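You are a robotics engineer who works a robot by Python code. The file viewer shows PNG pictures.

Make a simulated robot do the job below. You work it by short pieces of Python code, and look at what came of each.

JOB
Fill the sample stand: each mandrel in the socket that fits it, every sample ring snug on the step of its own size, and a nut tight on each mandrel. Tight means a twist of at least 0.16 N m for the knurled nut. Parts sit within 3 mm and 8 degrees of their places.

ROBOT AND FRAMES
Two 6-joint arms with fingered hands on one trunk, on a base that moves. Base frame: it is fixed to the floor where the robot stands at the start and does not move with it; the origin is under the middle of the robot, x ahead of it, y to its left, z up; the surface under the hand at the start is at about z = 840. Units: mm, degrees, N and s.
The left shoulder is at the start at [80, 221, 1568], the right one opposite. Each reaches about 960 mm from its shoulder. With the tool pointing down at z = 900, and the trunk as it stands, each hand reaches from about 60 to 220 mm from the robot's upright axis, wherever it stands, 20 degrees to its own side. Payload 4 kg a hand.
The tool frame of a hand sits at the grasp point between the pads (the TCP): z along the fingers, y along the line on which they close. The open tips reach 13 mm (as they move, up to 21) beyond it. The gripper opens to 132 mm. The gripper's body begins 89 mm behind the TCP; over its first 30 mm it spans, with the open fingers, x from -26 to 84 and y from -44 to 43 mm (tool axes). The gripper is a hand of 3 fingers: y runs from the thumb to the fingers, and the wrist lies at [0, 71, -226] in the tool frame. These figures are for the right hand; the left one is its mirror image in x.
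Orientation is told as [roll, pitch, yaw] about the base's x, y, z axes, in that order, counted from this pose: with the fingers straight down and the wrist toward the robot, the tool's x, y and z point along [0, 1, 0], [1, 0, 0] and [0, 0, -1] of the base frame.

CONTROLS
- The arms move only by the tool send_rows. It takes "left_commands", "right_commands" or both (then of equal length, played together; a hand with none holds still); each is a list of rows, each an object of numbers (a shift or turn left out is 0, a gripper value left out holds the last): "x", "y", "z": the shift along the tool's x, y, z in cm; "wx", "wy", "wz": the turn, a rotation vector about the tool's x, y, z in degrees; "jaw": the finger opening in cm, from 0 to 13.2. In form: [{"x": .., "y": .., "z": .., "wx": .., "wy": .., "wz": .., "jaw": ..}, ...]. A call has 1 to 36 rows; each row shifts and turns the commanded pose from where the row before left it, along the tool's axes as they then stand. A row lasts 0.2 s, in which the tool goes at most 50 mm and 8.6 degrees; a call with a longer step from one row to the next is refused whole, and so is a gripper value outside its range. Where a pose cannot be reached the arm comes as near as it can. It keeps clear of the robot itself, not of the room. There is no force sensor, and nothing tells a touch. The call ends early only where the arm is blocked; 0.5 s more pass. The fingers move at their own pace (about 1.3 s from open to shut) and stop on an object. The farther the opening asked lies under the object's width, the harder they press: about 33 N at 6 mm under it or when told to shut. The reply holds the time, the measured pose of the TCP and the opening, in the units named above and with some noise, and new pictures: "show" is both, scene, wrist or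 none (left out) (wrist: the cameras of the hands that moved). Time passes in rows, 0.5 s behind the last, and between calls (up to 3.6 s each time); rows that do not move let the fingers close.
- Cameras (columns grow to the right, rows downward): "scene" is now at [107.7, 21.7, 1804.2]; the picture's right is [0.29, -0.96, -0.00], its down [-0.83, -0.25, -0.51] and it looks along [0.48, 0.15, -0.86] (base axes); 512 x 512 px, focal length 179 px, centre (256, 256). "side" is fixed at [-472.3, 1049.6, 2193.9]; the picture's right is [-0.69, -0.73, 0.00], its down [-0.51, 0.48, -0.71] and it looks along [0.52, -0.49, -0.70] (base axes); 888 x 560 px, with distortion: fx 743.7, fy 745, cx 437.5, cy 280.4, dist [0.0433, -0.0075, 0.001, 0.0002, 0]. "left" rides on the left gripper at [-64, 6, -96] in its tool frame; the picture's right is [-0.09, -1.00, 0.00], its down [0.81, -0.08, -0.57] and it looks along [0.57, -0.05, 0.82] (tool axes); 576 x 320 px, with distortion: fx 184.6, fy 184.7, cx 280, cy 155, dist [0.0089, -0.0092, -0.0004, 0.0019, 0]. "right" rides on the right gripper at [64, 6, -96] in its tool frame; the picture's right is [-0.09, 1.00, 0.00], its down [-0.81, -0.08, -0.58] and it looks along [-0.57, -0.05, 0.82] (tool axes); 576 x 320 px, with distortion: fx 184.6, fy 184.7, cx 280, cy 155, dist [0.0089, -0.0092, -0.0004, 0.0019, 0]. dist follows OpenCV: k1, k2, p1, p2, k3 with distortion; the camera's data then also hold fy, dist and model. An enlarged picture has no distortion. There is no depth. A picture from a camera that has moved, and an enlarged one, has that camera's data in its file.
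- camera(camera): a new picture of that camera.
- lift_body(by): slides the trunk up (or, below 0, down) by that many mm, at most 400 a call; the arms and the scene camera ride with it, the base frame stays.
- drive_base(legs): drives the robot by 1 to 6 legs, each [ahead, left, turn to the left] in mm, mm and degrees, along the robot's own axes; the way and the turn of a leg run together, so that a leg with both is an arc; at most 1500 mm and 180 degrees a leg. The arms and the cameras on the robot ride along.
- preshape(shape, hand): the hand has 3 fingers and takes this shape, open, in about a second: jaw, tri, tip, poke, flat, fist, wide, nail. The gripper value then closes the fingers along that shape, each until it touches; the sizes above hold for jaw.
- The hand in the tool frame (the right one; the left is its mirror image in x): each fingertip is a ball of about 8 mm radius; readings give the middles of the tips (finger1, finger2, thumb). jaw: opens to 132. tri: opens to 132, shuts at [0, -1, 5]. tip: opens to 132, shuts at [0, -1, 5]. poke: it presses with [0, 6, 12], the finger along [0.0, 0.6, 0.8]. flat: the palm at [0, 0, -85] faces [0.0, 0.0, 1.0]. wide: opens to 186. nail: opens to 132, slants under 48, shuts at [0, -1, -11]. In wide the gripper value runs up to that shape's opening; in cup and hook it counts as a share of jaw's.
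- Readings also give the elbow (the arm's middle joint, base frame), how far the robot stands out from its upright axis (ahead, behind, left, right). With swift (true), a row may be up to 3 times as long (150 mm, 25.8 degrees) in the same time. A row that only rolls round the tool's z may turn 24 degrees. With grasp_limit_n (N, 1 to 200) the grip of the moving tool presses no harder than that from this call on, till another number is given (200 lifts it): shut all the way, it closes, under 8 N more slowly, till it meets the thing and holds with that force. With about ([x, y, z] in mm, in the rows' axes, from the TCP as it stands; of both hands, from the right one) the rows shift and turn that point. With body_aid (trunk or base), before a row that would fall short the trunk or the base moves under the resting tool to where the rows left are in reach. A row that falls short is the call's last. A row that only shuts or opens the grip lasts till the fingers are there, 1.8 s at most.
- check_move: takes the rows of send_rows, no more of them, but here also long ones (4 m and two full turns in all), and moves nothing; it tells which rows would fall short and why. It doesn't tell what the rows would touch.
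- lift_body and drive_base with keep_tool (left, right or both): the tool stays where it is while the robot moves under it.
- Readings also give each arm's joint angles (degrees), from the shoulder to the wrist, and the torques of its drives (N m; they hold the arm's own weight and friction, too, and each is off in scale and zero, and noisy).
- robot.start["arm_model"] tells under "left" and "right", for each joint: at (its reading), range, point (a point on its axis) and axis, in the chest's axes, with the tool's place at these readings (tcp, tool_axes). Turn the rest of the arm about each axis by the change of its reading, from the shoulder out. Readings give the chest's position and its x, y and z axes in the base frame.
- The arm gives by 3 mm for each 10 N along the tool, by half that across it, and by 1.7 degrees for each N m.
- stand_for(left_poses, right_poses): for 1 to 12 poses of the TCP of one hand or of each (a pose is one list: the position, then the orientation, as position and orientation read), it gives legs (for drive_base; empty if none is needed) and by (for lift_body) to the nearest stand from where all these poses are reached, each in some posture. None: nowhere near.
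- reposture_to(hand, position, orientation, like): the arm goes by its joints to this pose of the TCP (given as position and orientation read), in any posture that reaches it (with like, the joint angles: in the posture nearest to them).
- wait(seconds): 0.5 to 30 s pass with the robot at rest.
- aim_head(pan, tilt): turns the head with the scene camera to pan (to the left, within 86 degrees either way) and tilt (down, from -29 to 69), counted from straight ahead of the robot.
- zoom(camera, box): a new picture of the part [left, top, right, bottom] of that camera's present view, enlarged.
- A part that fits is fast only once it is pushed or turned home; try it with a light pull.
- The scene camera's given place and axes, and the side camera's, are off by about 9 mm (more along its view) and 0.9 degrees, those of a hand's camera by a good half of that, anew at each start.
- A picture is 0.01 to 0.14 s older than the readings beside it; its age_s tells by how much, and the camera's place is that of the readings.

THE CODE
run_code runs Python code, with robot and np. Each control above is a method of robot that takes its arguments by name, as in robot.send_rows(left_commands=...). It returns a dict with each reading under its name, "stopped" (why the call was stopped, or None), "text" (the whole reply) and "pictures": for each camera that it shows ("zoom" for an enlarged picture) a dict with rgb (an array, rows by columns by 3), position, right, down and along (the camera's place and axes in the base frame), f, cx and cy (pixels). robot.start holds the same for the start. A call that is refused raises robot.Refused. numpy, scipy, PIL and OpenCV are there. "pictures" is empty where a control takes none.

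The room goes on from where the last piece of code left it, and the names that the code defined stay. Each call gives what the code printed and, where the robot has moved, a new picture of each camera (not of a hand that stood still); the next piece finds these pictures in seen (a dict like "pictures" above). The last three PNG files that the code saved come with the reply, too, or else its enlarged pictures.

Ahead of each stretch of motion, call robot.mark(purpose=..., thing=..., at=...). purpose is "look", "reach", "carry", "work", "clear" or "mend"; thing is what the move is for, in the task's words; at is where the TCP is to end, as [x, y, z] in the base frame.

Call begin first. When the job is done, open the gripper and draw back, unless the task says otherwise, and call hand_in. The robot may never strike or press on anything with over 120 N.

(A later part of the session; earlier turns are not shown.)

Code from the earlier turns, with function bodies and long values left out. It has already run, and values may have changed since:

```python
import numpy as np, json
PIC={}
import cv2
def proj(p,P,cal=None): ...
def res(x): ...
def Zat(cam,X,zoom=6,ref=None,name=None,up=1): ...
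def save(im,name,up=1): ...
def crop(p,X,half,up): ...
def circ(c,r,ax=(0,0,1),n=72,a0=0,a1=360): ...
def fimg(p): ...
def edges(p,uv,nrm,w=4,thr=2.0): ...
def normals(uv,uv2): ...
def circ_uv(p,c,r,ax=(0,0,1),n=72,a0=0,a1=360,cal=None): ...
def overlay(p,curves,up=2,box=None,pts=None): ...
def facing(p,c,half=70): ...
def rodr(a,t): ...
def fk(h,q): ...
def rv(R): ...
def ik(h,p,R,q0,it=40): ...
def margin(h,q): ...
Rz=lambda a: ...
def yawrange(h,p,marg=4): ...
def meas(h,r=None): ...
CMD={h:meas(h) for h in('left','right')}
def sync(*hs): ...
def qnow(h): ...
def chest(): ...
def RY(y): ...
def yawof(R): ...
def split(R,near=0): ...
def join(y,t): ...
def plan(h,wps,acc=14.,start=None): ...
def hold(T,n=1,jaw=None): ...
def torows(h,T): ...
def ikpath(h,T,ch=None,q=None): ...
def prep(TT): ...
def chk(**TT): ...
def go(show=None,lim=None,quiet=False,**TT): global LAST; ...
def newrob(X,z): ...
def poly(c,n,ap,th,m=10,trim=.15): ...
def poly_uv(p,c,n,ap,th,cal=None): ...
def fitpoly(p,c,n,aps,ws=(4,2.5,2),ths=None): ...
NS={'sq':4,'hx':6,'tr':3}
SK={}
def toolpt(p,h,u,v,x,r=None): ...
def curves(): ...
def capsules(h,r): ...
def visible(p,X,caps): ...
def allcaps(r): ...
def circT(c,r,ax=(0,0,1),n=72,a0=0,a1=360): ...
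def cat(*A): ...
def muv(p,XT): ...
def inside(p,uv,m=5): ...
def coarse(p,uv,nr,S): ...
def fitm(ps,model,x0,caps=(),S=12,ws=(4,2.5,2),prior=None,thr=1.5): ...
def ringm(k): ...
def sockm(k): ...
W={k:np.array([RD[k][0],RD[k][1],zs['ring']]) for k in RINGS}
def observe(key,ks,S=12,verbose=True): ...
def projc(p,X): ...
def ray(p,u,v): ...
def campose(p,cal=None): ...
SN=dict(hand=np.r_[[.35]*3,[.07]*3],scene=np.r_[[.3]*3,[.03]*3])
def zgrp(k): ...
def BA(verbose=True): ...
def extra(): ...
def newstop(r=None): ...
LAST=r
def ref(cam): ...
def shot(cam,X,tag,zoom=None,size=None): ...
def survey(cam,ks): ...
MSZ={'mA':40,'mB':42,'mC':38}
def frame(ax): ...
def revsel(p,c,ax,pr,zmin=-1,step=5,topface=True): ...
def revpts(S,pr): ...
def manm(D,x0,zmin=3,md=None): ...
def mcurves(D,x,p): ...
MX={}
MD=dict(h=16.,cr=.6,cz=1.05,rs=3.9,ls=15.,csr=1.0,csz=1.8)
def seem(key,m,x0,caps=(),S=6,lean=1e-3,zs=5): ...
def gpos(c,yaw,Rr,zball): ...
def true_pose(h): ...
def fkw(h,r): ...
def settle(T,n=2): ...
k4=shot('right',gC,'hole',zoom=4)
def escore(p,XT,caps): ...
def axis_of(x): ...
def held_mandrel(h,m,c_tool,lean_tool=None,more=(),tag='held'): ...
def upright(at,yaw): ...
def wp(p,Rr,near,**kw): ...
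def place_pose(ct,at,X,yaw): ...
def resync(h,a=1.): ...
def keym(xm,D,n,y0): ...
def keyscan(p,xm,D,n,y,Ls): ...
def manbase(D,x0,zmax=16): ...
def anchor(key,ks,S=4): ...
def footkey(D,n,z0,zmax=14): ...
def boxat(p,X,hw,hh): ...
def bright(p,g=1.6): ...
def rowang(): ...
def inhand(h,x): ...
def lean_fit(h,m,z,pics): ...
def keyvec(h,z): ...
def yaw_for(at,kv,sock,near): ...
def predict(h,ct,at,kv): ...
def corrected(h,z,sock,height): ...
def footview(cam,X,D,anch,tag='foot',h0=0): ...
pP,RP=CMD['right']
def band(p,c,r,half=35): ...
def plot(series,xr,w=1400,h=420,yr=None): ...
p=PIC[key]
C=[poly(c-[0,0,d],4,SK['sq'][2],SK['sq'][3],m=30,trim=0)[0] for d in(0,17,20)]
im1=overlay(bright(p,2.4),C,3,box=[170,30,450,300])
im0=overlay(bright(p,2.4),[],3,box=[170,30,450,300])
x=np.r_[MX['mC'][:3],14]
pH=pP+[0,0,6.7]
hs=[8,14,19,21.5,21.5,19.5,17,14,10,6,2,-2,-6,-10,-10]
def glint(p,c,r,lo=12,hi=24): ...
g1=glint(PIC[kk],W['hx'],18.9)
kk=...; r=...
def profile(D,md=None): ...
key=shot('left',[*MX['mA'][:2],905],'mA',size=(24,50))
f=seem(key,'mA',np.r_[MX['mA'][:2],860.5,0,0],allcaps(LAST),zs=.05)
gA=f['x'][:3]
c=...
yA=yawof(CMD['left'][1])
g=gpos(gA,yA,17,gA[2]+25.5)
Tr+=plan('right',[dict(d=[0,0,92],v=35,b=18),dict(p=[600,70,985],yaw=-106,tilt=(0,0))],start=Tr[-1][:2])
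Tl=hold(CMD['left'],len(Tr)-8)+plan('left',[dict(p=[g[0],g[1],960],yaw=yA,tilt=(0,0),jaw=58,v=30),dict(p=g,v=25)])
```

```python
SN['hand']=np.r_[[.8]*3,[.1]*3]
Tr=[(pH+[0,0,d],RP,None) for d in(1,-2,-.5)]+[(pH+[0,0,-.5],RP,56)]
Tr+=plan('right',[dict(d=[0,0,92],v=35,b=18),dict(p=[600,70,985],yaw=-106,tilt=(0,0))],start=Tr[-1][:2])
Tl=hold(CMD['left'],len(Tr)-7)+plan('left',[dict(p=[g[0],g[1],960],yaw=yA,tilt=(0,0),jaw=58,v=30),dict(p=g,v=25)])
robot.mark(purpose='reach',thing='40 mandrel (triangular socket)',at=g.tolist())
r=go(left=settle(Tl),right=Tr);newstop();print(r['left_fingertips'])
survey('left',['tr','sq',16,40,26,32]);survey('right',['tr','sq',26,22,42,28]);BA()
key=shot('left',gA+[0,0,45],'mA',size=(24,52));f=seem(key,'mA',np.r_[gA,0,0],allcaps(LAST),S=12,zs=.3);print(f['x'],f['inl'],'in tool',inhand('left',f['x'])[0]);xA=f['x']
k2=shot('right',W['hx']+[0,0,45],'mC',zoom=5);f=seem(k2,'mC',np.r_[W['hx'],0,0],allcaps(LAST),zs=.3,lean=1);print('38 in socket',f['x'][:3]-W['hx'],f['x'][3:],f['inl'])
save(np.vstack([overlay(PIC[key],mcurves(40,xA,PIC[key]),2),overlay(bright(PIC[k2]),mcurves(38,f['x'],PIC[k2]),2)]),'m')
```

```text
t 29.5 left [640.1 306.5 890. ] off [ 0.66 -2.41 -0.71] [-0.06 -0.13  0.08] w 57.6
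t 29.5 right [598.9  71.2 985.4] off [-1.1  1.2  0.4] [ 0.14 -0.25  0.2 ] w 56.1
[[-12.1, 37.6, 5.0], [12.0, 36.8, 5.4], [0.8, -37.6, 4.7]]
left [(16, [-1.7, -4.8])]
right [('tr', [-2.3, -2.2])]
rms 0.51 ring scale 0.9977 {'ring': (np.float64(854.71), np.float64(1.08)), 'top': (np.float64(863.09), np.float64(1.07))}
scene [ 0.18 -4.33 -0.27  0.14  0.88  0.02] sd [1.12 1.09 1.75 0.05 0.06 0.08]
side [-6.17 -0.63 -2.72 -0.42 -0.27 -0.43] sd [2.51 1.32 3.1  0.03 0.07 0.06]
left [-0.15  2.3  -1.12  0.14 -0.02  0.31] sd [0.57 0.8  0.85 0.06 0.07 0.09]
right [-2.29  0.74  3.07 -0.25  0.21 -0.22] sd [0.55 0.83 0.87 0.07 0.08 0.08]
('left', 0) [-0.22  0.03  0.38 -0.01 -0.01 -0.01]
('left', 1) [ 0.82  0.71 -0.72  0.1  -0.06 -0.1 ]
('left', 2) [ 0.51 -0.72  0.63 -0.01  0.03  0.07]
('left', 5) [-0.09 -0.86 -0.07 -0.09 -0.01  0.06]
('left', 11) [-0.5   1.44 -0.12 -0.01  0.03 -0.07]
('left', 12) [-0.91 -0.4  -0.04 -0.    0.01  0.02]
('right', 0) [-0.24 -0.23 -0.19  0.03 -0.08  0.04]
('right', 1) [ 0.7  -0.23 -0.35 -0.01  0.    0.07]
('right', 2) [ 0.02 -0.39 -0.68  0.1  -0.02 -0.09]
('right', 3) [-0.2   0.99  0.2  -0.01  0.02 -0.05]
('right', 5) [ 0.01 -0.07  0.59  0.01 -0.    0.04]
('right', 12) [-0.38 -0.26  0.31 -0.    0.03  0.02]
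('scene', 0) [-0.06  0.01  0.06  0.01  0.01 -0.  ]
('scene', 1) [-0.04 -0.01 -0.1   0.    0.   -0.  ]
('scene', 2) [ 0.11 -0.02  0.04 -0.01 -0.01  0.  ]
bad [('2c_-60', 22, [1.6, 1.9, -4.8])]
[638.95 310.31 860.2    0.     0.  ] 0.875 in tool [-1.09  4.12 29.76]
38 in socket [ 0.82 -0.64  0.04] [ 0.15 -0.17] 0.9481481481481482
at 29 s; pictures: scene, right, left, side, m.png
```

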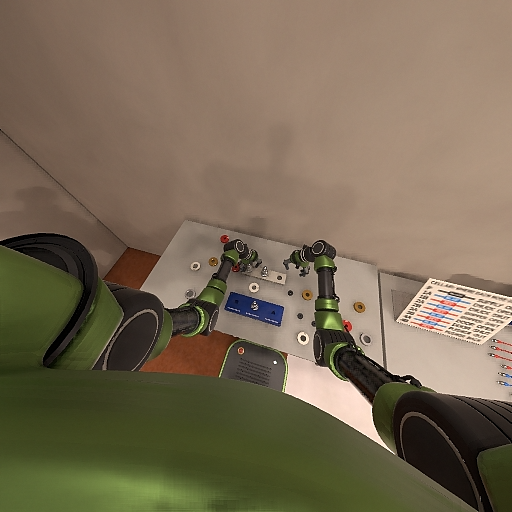

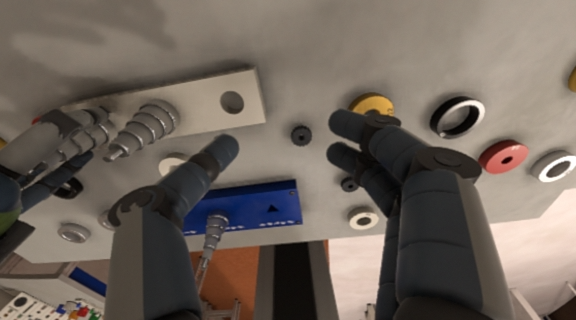

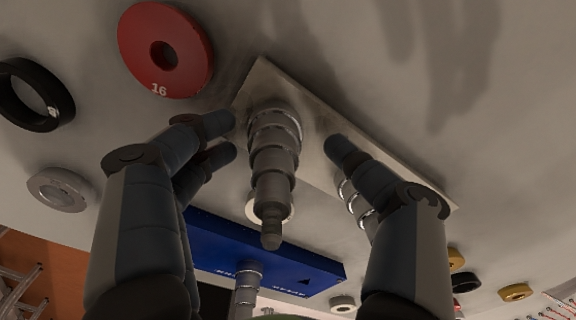

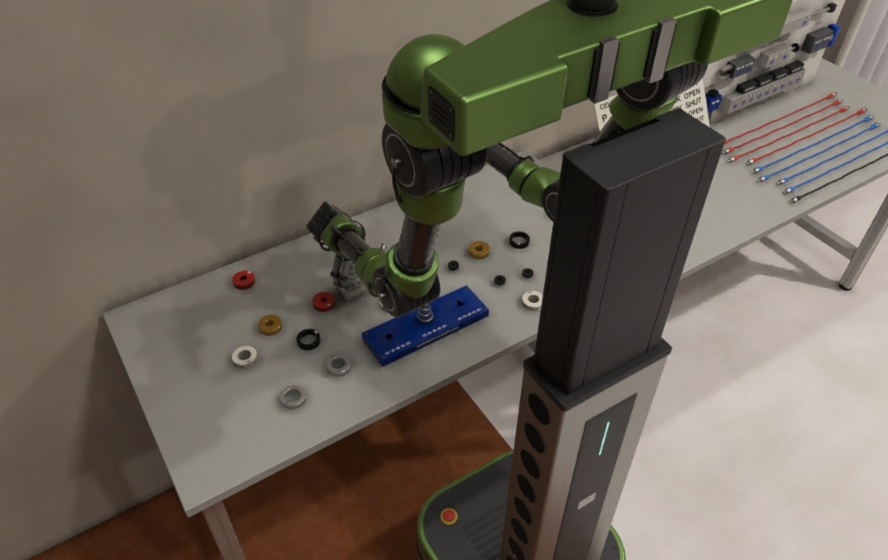

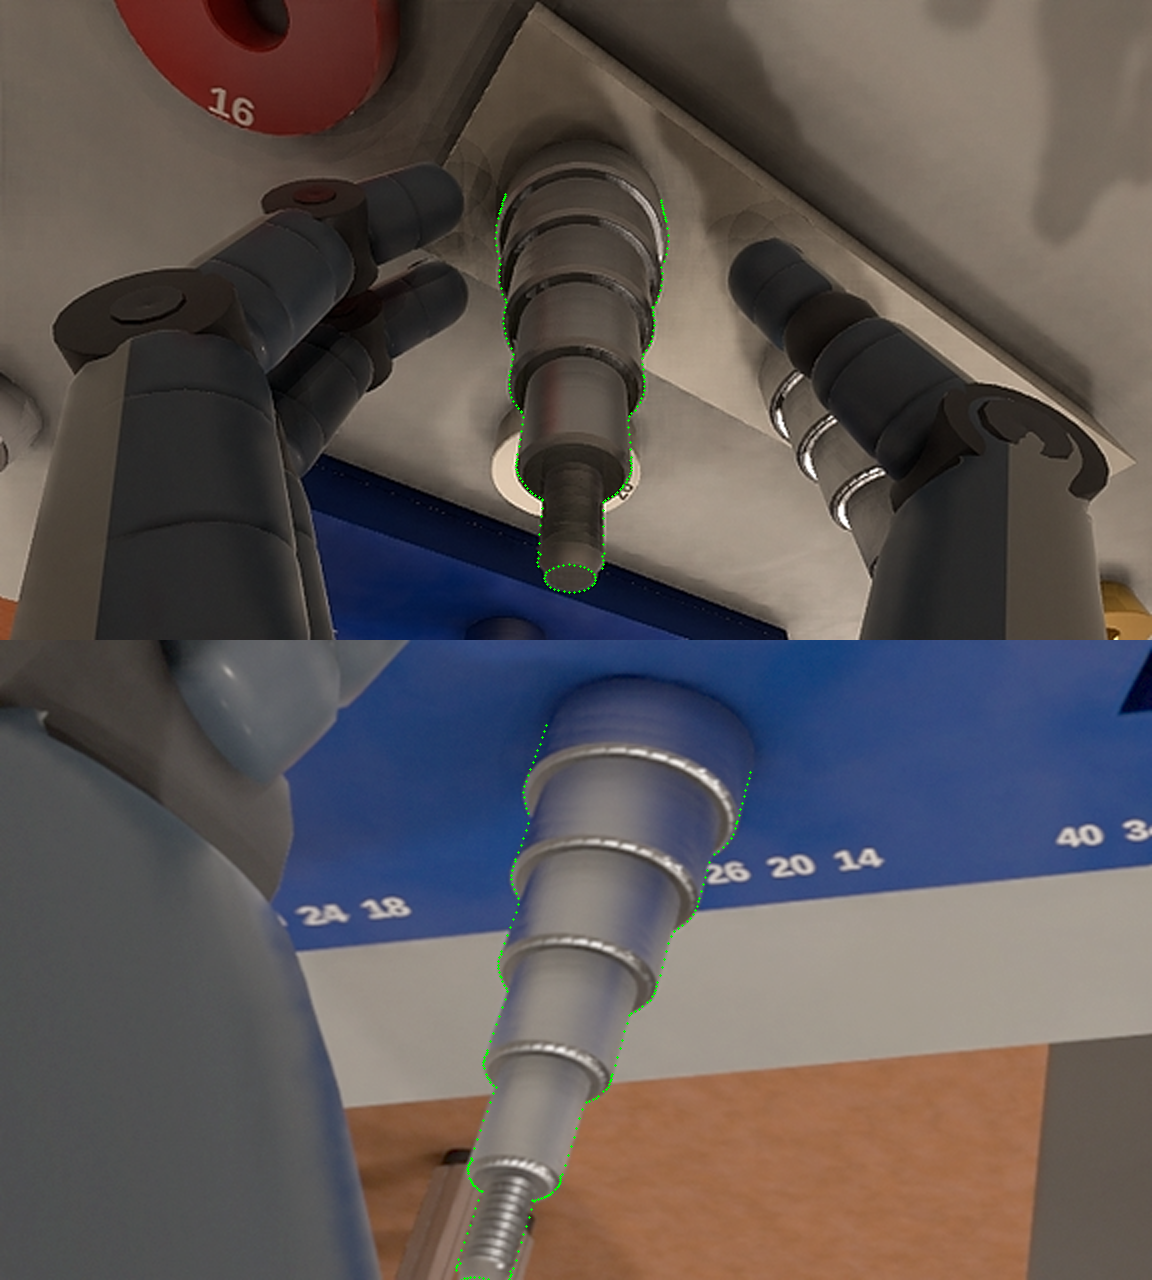

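```python
ct,_=inhand('left',xA);p0,Rr=CMD['left'];p1=p0+Rr@(ct-[0,1.0,30.2])
T=[(p1,Rr,46),(p1,Rr,None),(p1,Rr,20)]+hold((p1,Rr),1)
at0=np.r_[np.radians([-.5,3.3]),-1];at0/=np.linalg.norm(at0);ct0=np.array([1.,0,28.8])
off=true_pose('left')[0]-CMD['left'][0]
p,Rr2=place_pose(ct0,at0,W['tr']+[0,0,36],90);p=p-off*[1,1,0]
pm=p*.75+p1*.25;pm[2]=972
T+=plan('left',[dict(d=[0,0,20],v=8,b=0),dict(d=[0,0,64],v=30,b=35),wp(pm,Rr2,90,b=45,v=44),wp(p,Rr2,90,v=30)],start=(p1,Rr))
chk(left=settle(T))
robot.mark(purpose='carry',thing='40 mandrel to the triangular socket',at=p.tolist())
r=go(left=settle(T),show='wrist');newstop();print(r['left_fingertips'])
survey('right',['tr',26,22,42,28]);survey('left',['sq',26,28,38,22]);BA(False)
xA,ctA,atA,ps=held_mandrel('left','mA',ct0)
k2=shot('right',xA[:3]-[0,0,10],'key',zoom=6);k3=shot('side',xA[:3]-[0,0,10],'key',zoom=6)
save(np.vstack([np.hstack([overlay(bright(p),[manm(40,xA,zmin=-1)(xA,p)[0]],up,box=boxat(p,xA[:3]-[0,0,10],hw,hw)) for p,up,hw in[(PIC[k2],4,105),(PIC[k3],6,70)]]),np.hstack([overlay(p,[manm(40,xA,zmin=-1)(xA,p)[0]],1.5)[:,:840] for p in ps[1:3]])]),'m')
```

```text
left 20 rows; ik err 0.0 margin 36.1 end [-34. -10. 101.  27. -65. 129.] max dq 5.9
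every row is in reach
left fingertips at the last pose, as now bent (base frame): [[422.0, 198.0, 924.0], [398.0, 198.0, 924.0], [410.0, 123.0, 921.0]]
t 34.1 left [408.5 159.6 926.3] off [-0.07 -2.64 -1.55] [ 0.   -0.4   0.26] w 30.2
[[-12.3, 18.9, 4.0], [11.6, 22.1, 4.6], [-0.8, -18.9, 2.1]]
right [('tr', [2.5, 0.3])]
left [('sq', [8.9, 2.3])]
held [407.97 163.41 898.56  -0.75  -0.83] inl 0.77 0.39 tool [ 1.11  1.77 28.33] [-0.15  2.5 ]
at 34 s; pictures: scene, left, side, m.png
```

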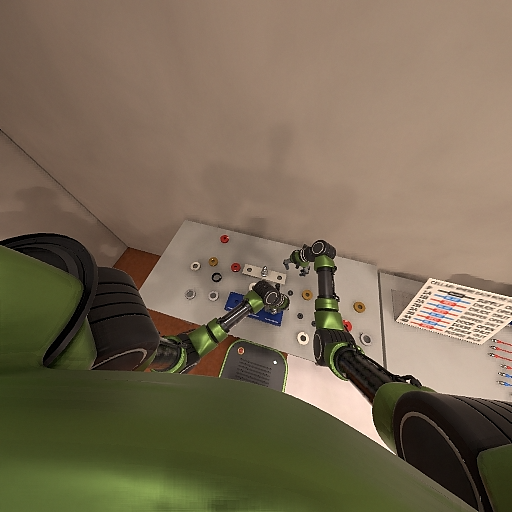

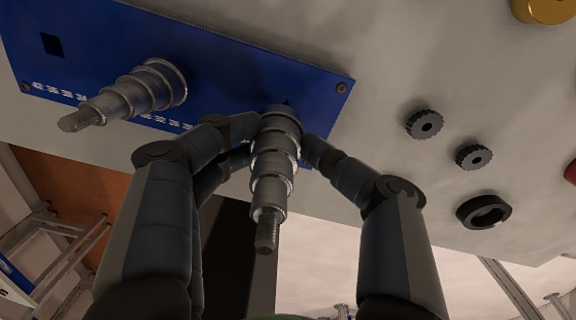

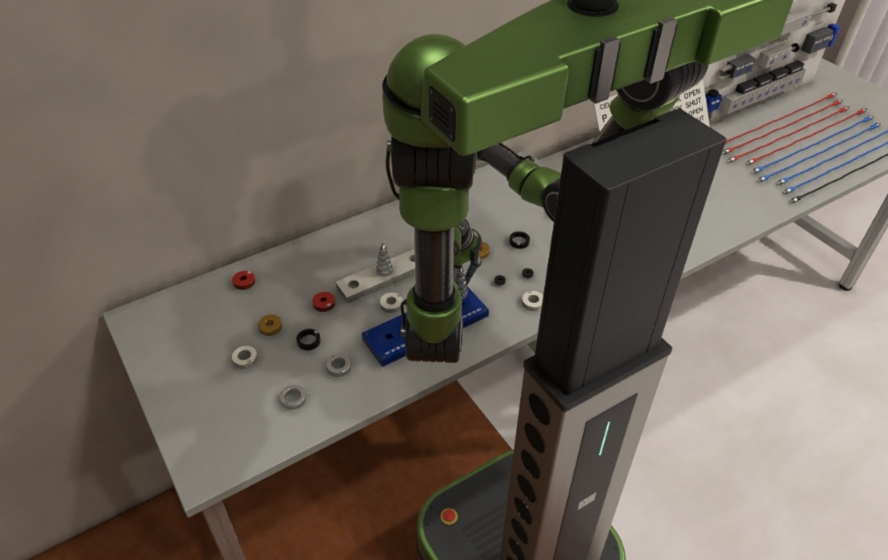

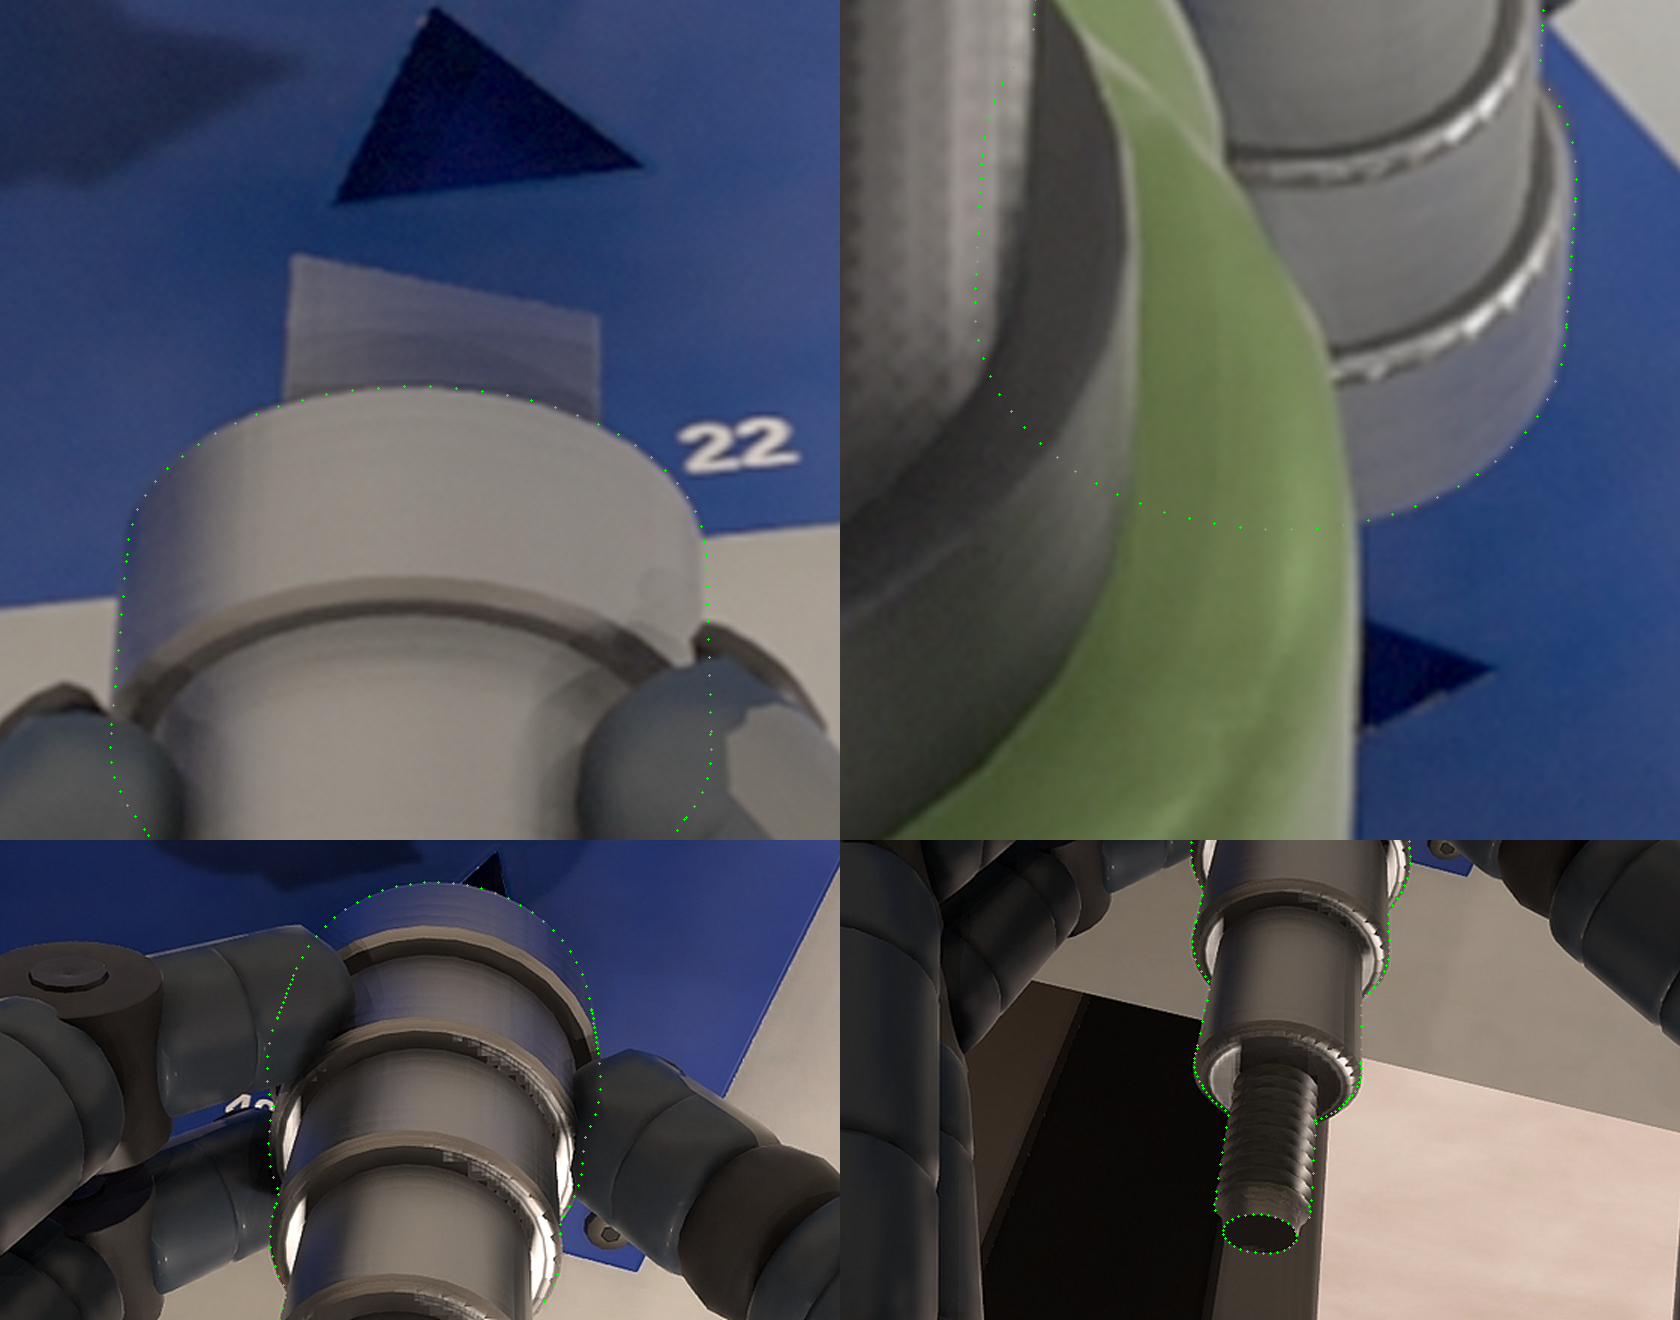

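```python
aR=anchor(k2,['tr'])
y=np.array([0,17.4,6.0,6.65,14.4,0,0.])
b=keyscan(aR,xA,40,3,y,[17.,17.4,18]);print([(round(s,2),q[:2]) for s,q in b[:4]]);y=b[0][1]
def masked(model,fn):
    sel={}
    def m(x,p):
        X,T=model(x,p)
        if id(p) not in sel: sel[id(p)]=fn(p,X)
        return X[sel[id(p)]],T[sel[id(p)]]
    return m
def sidemask(p,X):
    if p['cam']!='side': return np.ones(len(X),bool)
    return proj(p,X)[:,0]>proj(p,xA[:3]-[0,0,10])[0]+19
z=np.r_[xA,y[:5],0]
for it in range(3):
    f=fitm([aR,PIC[k3]],masked(footkey(40,3,z),sidemask),z,(),S=0,ws=(3,2,2) if it==0 else (2,1.5),prior=np.r_[1,1,1,1e-3,1e-3,10,.3,1,1,1,.05],thr=.7);z=f['x'];print(z[:3]-W['tr'],z[3:],f['inl'].round(2),f['n'],f['med'].round(2))
print('own camera',xA[:3]-W['tr'])
zA=z;kvA=keyvec('left',zA);ctA2,_=inhand('left',zA);print(ctA,ctA2)
for near in(40,70,100):print(yaw_for(atA,kvA,'tr',near))
save(np.hstack([overlay(bright(p),[masked(footkey(40,3,z),sidemask)(z,p)[0],sockm('tr')(W['tr'],p)[0]],up,box=boxat(p,z[:3]-[0,0,12],hw,hw)) for p,up,hw in[(aR,4,105),(PIC[k3],6,70)]]),'m')
```

```text
anchor 13r_key [-0.2   0.05 -0.39] 36
[(np.float64(3.23), array([82. , 17.4])), (np.float64(3.2), array([84. , 17.4])), (np.float64(3.06), array([82., 18.])), (np.float64(3.06), array([82., 17.]))]
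[ 0.68  2.56 35.64] [-0.75 -0.83 80.84 17.16  6.58  6.61 14.41  0.01] 0.97 113 0.14
[ 0.68  2.58 35.63] [-0.75 -0.83 80.68 17.06  6.6   6.62 14.4   0.01] 0.98 112 0.17
[ 0.68  2.57 35.63] [-0.75 -0.83 80.59 17.02  6.61  6.61 14.4   0.01] 0.98 112 0.17
own camera [ 0.62  2.38 35.59]
[ 1.11  1.77 28.33] [ 1.05  1.96 28.31]
58.845562068898325
58.84556206889833
58.84556206889833
at 34 s; pictures: m.png
```

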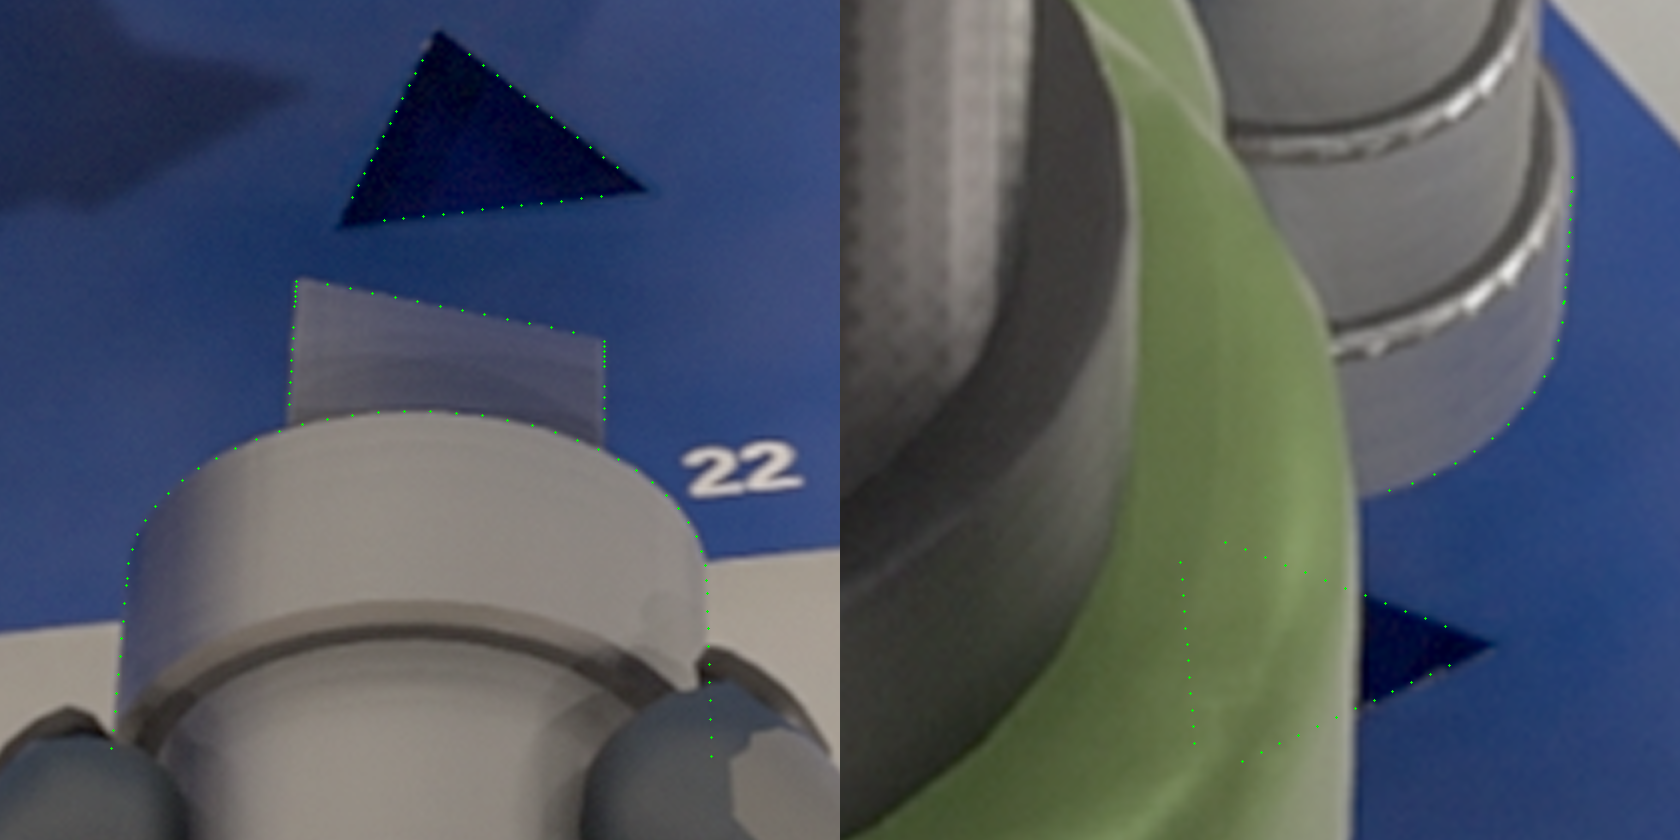

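```python
def corrected(h,z,sock,height):
    ax=axis_of(z);k=np.cross(ax,[0,0,1.]);n=NS[sock];d=(SK[sock][3]-z[5]+180/n)%(360/n)-180/n
    Dm=Rz(d)@cv2.Rodrigues(k)[0];p,Rr=CMD[h];t=true_pose(h)[0]
    return p+(W[sock]+[0,0,height]+Dm@(t-z[:3])-t),Dm@Rr
ctA=(ctA+ctA2)/2
aR13=aR;boxR=None
p,Rr=corrected('left',zA,'tr',20.3);print(p,split(Rr,60))
robot.mark(purpose='carry',thing='40 mandrel to the triangular socket',at=p.tolist())
r=go(left=settle(plan('left',[wp(p,Rr,60,v=34)])));newstop();print(r['left_fingertips'])
def carry_anchor(old,key,patches,half=26):
    """new picture, shifted so that fixed marks lie where the old anchored picture has them"""
    p=dict(PIC[key]);D=[]
    g=lambda q:cv2.cvtColor(q['rgb'],cv2.COLOR_RGB2GRAY).astype(np.float32)
    for X in patches:
        u,v=proj(old,X);u2,v2=proj(p,X)
        if not(inside(old,np.array([[u,v]]),half+1)[0] and inside(p,np.array([[u2,v2]]),half+10)[0]): continue
        A=cv2.getRectSubPix(g(old),(2*half+1,)*2,(u,v));B=cv2.getRectSubPix(g(p),(2*half+21,)*2,(u2,v2))
        c=cv2.matchTemplate(B,A,cv2.TM_CCOEFF_NORMED);j,i=np.unravel_index(c.argmax(),c.shape)
        if 0<i<20 and 0<j<20 and c.max()>.85:
            q=lambda a,b,c_:.5*(a-c_)/(a-2*b+c_);D.append([i-10+q(*c[j,i-1:i+2]),j-10+q(*c[j-1:j+2,i])])
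    print('carry anchor',np.array(D).round(2).tolist());d=np.median(D,0);p['cx']+=d[0];p['cy']+=d[1];return p
marks=lambda s:[W[s]+Rz(rowang()-90)@np.array(o) for o in([-40,-42,1],[40,-42,1],[-40,42,1],[40,42,1],[-33,-25,.5],[-33,25,.5])]
k2=shot('right',xA[:3]-[0,0,10],'key',zoom=6);k3=shot('side',W['tr'],'key',zoom=6)
aR=carry_anchor(aR13,k2,marks('tr'))
survey('left',['sq',26,28,38,22]);BA(False)
z=np.r_[predict('left',ctA,atA,kvA),zA[6:]];print('own camera',z[:3]-W['tr'],z[3:6])
for it in range(2):
    f=fitm([aR],footkey(40,3,z),z,(),S=4 if it==0 else 0,ws=(3,2,2) if it==0 else (2,1.5),prior=np.r_[.3,.3,.3,1e-3,1e-3,3,[.01]*5],thr=.7);z=f['x'];print(z[:3]-W['tr'],z[3:6],f['inl'].round(2),f['n'],f['med'].round(2))
save(np.hstack([overlay(bright(p),[footkey(40,3,z)(z,p)[0],sockm('tr')(W['tr'],p)[0]],up,box=boxat(p,z[:3]-[0,0,8],hw,hw)) for p,up,hw in[(aR,5,84),(PIC[k3],6,70)]]),'m')
```

```text
[406.45 160.03 912.56] (np.float64(58.578595439903495), array([ 2.23, -1.07]))
t 36.2 left [406.8 158.  911.5] off [ 0.35 -2.03 -1.06] [-0.01 -0.29  0.02] w 29.3
[[-12.3, 18.9, 4.0], [12.2, 22.0, 3.6], [0.1, -19.5, 2.2]]
carry anchor [[1.92, 0.08], [1.93, 0.04]]
left [('sq', [4.1, -0.1]), (28, [1.9, 1.1])]
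own camera [ 0.5   0.39 20.39] [ 0.06 -0.21 48.95]
[ 0.84  0.3  19.95] [ 0.06 -0.21 49.87] 0.86 91 0.24
[ 0.86  0.29 19.93] [ 0.06 -0.21 49.96] 0.92 90 0.22
at 36 s; pictures: scene, left, side, m.png
```

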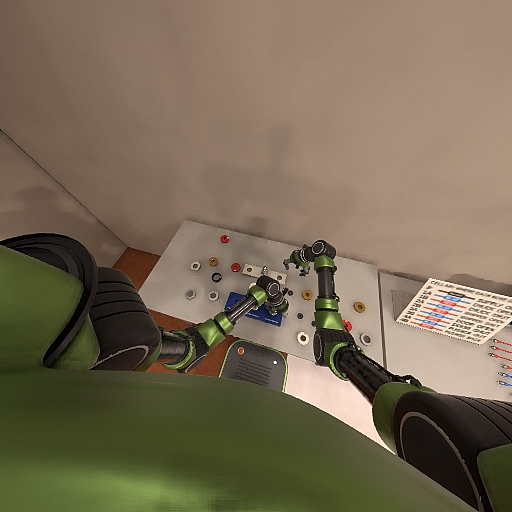

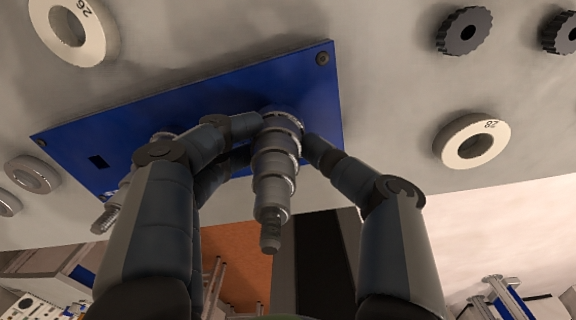

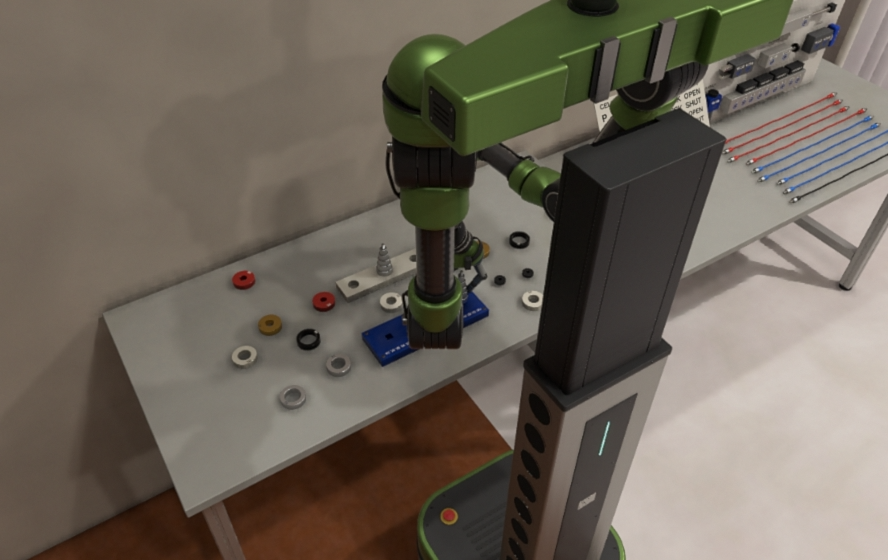

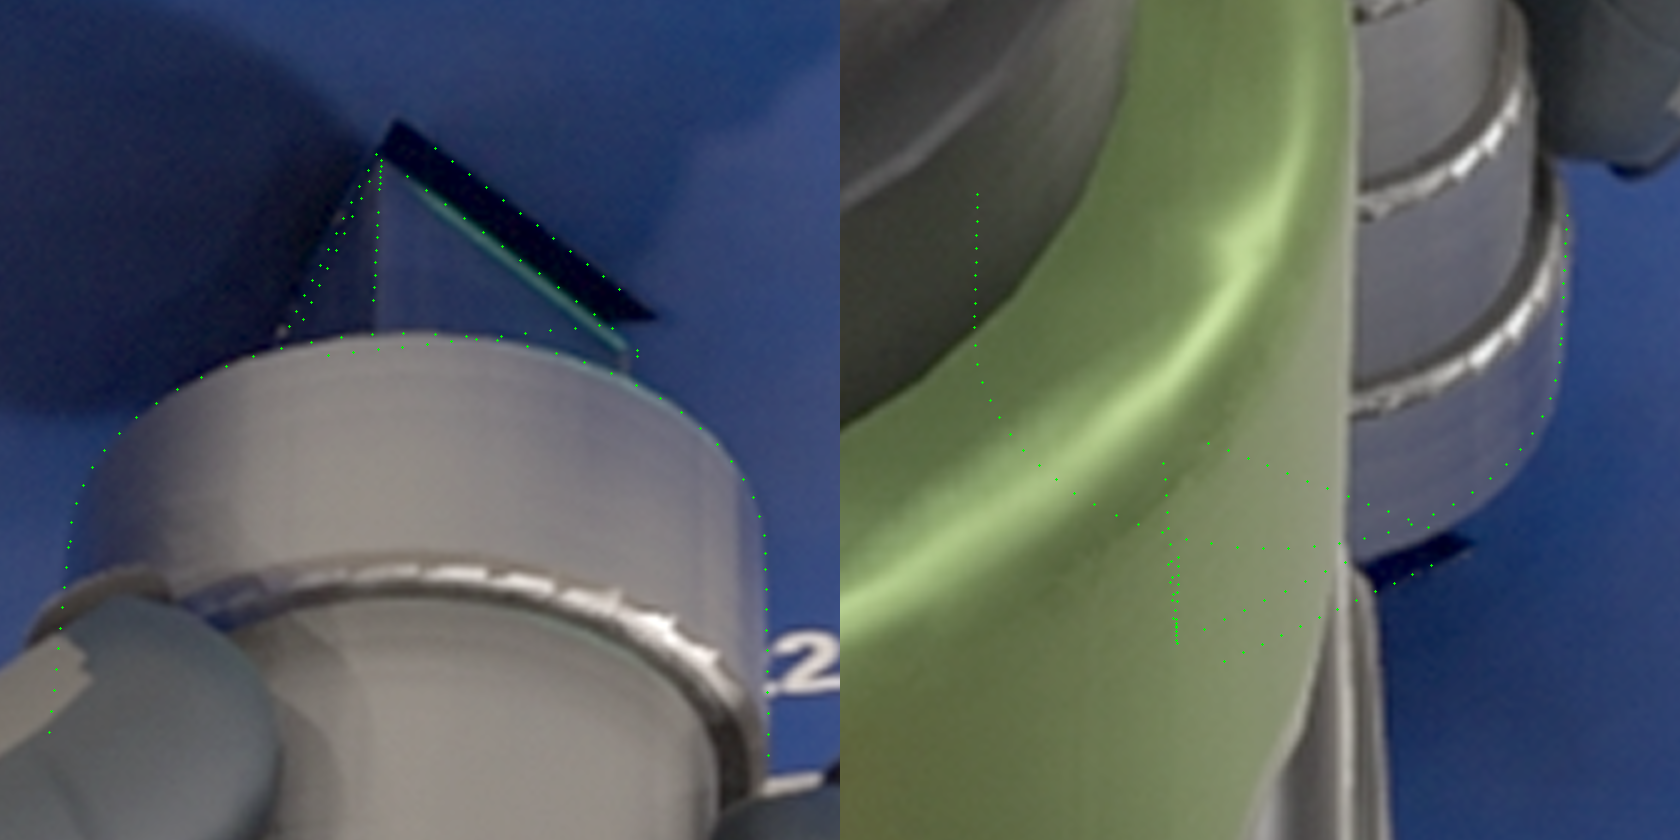

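```python
xA2,ct_,at_,ps=held_mandrel('left','mA',ctA,atA);print('own',xA2[:3]-W['tr'])
def sidemask(p,X):
    if p['cam']!='side': return np.ones(len(X),bool)
    return proj(p,X)[:,0]>proj(p,z0[:3]-[0,0,8])[0]+18
z0=z.copy();z[3:5]=xA2[3:5];z[:3]+=[-1,.4,-.7]
for it in range(3):
    f=fitm([aR,PIC[k3]],masked(footkey(40,3,z),sidemask),z,(),S=0,ws=(3,2,2) if it==0 else (2,1.5),prior=np.r_[2,2,2,1e-3,1e-3,3,[.01]*5],thr=.7);z=f['x'];print(z[:3]-W['tr'],z[3:6],f['inl'].round(2),f['n'],f['med'].round(2))
k6=shot('scene',z[:3]+[0,0,10],'man',zoom=6)
save(np.vstack([np.hstack([overlay(bright(p),[masked(footkey(40,3,z),sidemask)(z,p)[0],sockm('tr')(W['tr'],p)[0]],up,box=boxat(p,z[:3]-[0,0,8],hw,hw)) for p,up,hw in[(aR,5,84),(PIC[k3],6,70)]]),np.hstack([overlay(p,[manm(40,xA2,zmin=-1)(xA2,p)[0]],1.5)[:,:840] for p in ps[1:3]])]),'m')
```

```text
held [407.19 162.61 878.81  -3.8    0.76] inl 0.72 0.62 tool [ 2.17  2.38 32.89] [3.64 1.31]
own [-0.04  1.58 15.85]
[ 1.02  0.29 18.82] [-3.8   0.76 49.44] 0.84 116 0.47
[ 1.03  0.28 18.79] [-3.8   0.76 49.47] 0.87 116 0.43
[ 1.04  0.28 18.79] [-3.8   0.76 49.48] 0.87 117 0.44
at 36 s; pictures: m.png
```

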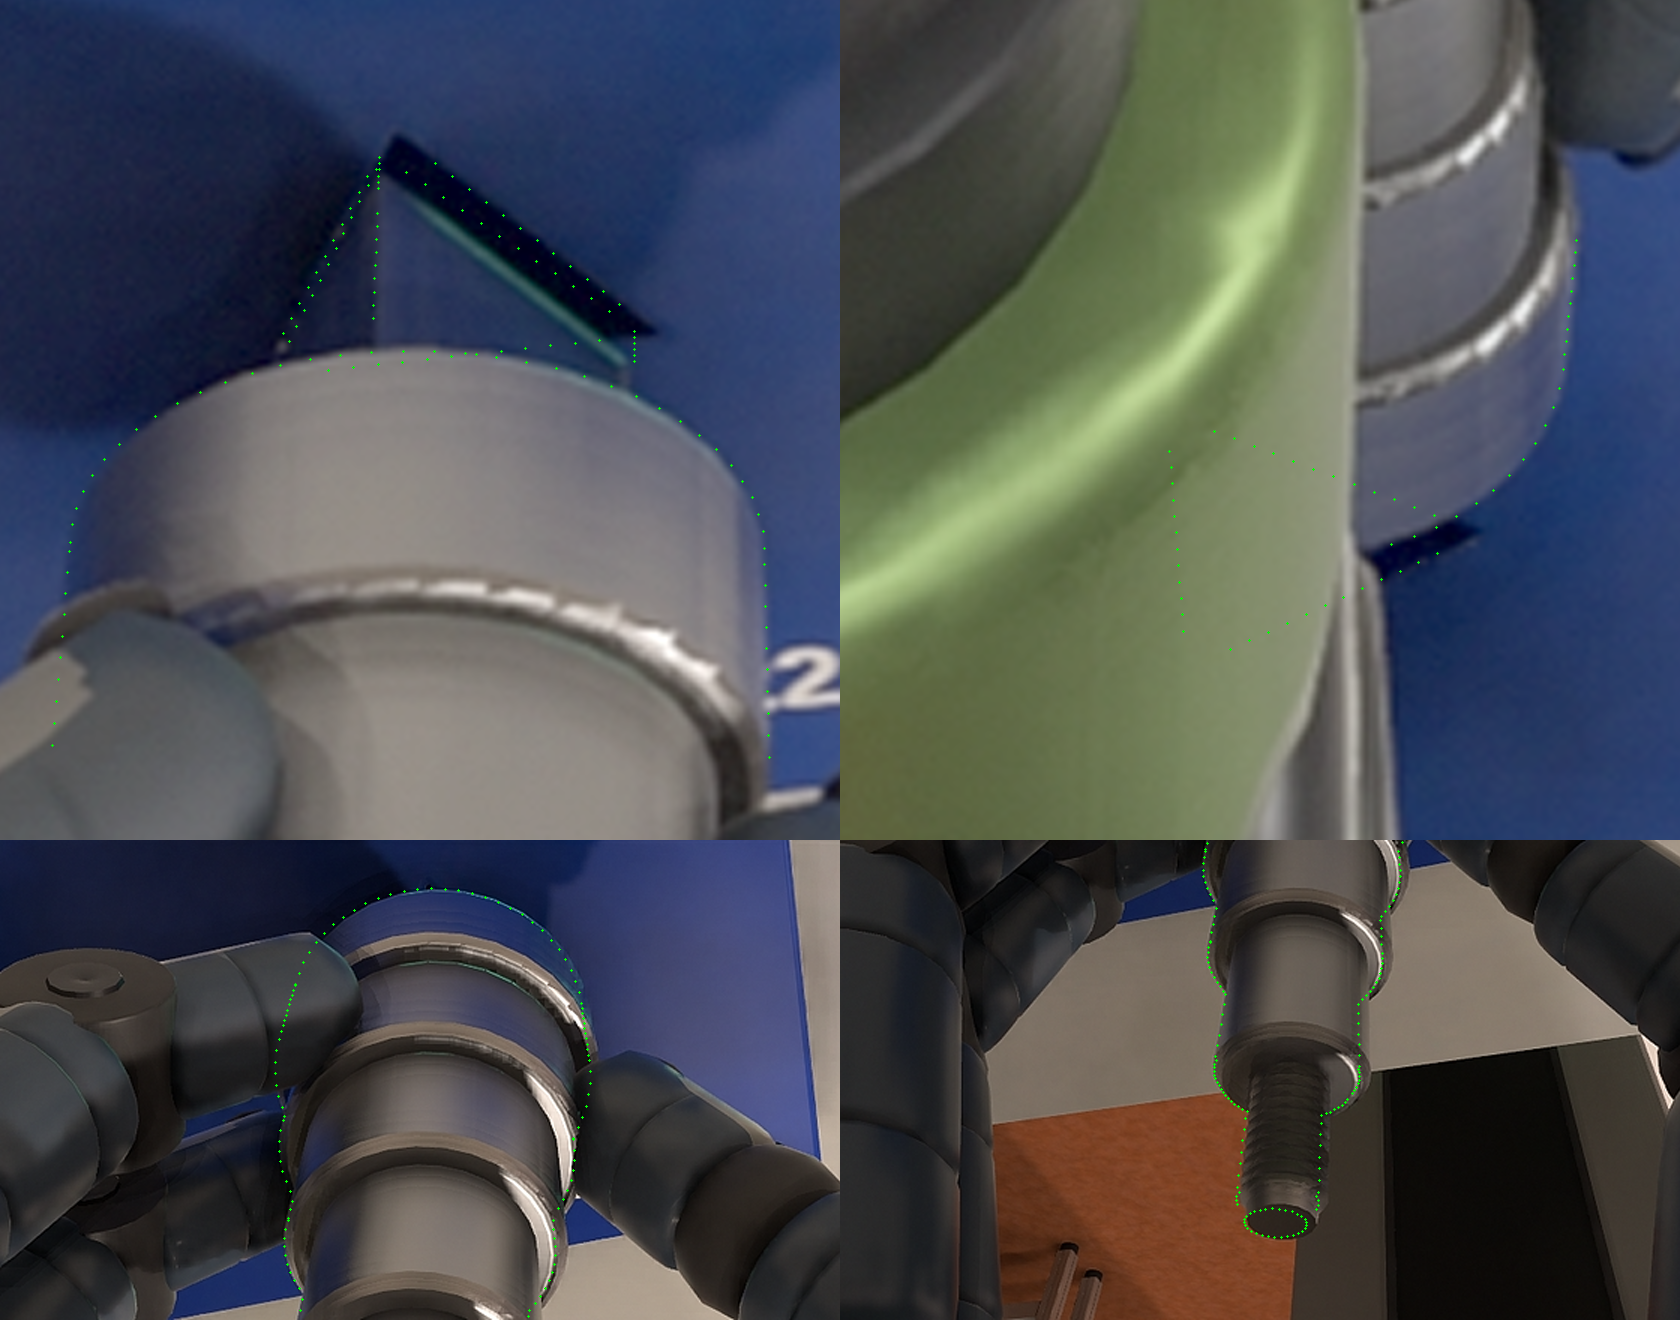

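```python
def refit_held(h,m,ps,x0,S=12,pri=(1,1,1,1,1)):
    x=np.array(x0[:5]);D=MSZ[m]
    for S_,ws in[(S,(3,2.5)),(0,(2.5,2))]:
        f=fitm(ps,manm(D,x,zmin=-1),x,allcaps(LAST),S=S_,ws=ws,prior=np.array(pri)*.3);x=f['x']
    ct,at=inhand(h,x);print('held',x,'inl',f['inl'].round(2),f['med'].round(2),'tool',ct,np.degrees(at[:2]));return x,ct,at
xA2,ct_,at_=refit_held('left','mA',ps,predict('left',ctA,atA,kvA));print('own',xA2[:3]-W['tr'])
z=np.r_[xA2,49.3,zA[6:]]
for it in range(3):
    f=fitm([aR,PIC[k3]],masked(footkey(40,3,z),sidemask),z,(),S=0,ws=(3,2,2) if it==0 else (2,1.5),prior=np.r_[2,2,2,1e-3,1e-3,3,[.01]*5],thr=.7);z=f['x'];print(z[:3]-W['tr'],z[3:6],f['inl'].round(2),f['n'],f['med'].round(2))
save(np.vstack([np.hstack([overlay(bright(p),[masked(footkey(40,3,z),sidemask)(z,p)[0],sockm('tr')(W['tr'],p)[0]],up,box=boxat(p,z[:3]-[0,0,8],hw,hw)) for p,up,hw in[(aR,5,84),(PIC[k3],6,70)]]),np.hstack([overlay(p,[manm(40,xA2,zmin=-1)(xA2,p)[0]],1.5)[:,:840] for p in ps[1:3]])]),'m')
```

```text
held [407.31 161.69 882.03  -0.52  -1.08] inl 0.84 0.37 tool [ 1.59  1.82 29.64] [-0.12  1.46]
own [ 0.08  0.67 19.07]
[ 0.19  0.71 19.2 ] [-0.52 -1.08 48.98] 0.9 115 0.25
[ 0.19  0.71 19.2 ] [-0.52 -1.08 48.94] 0.93 115 0.25
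[ 0.19  0.71 19.2 ] [-0.52 -1.08 48.93] 0.93 115 0.24
at 36 s; pictures: m.png
```

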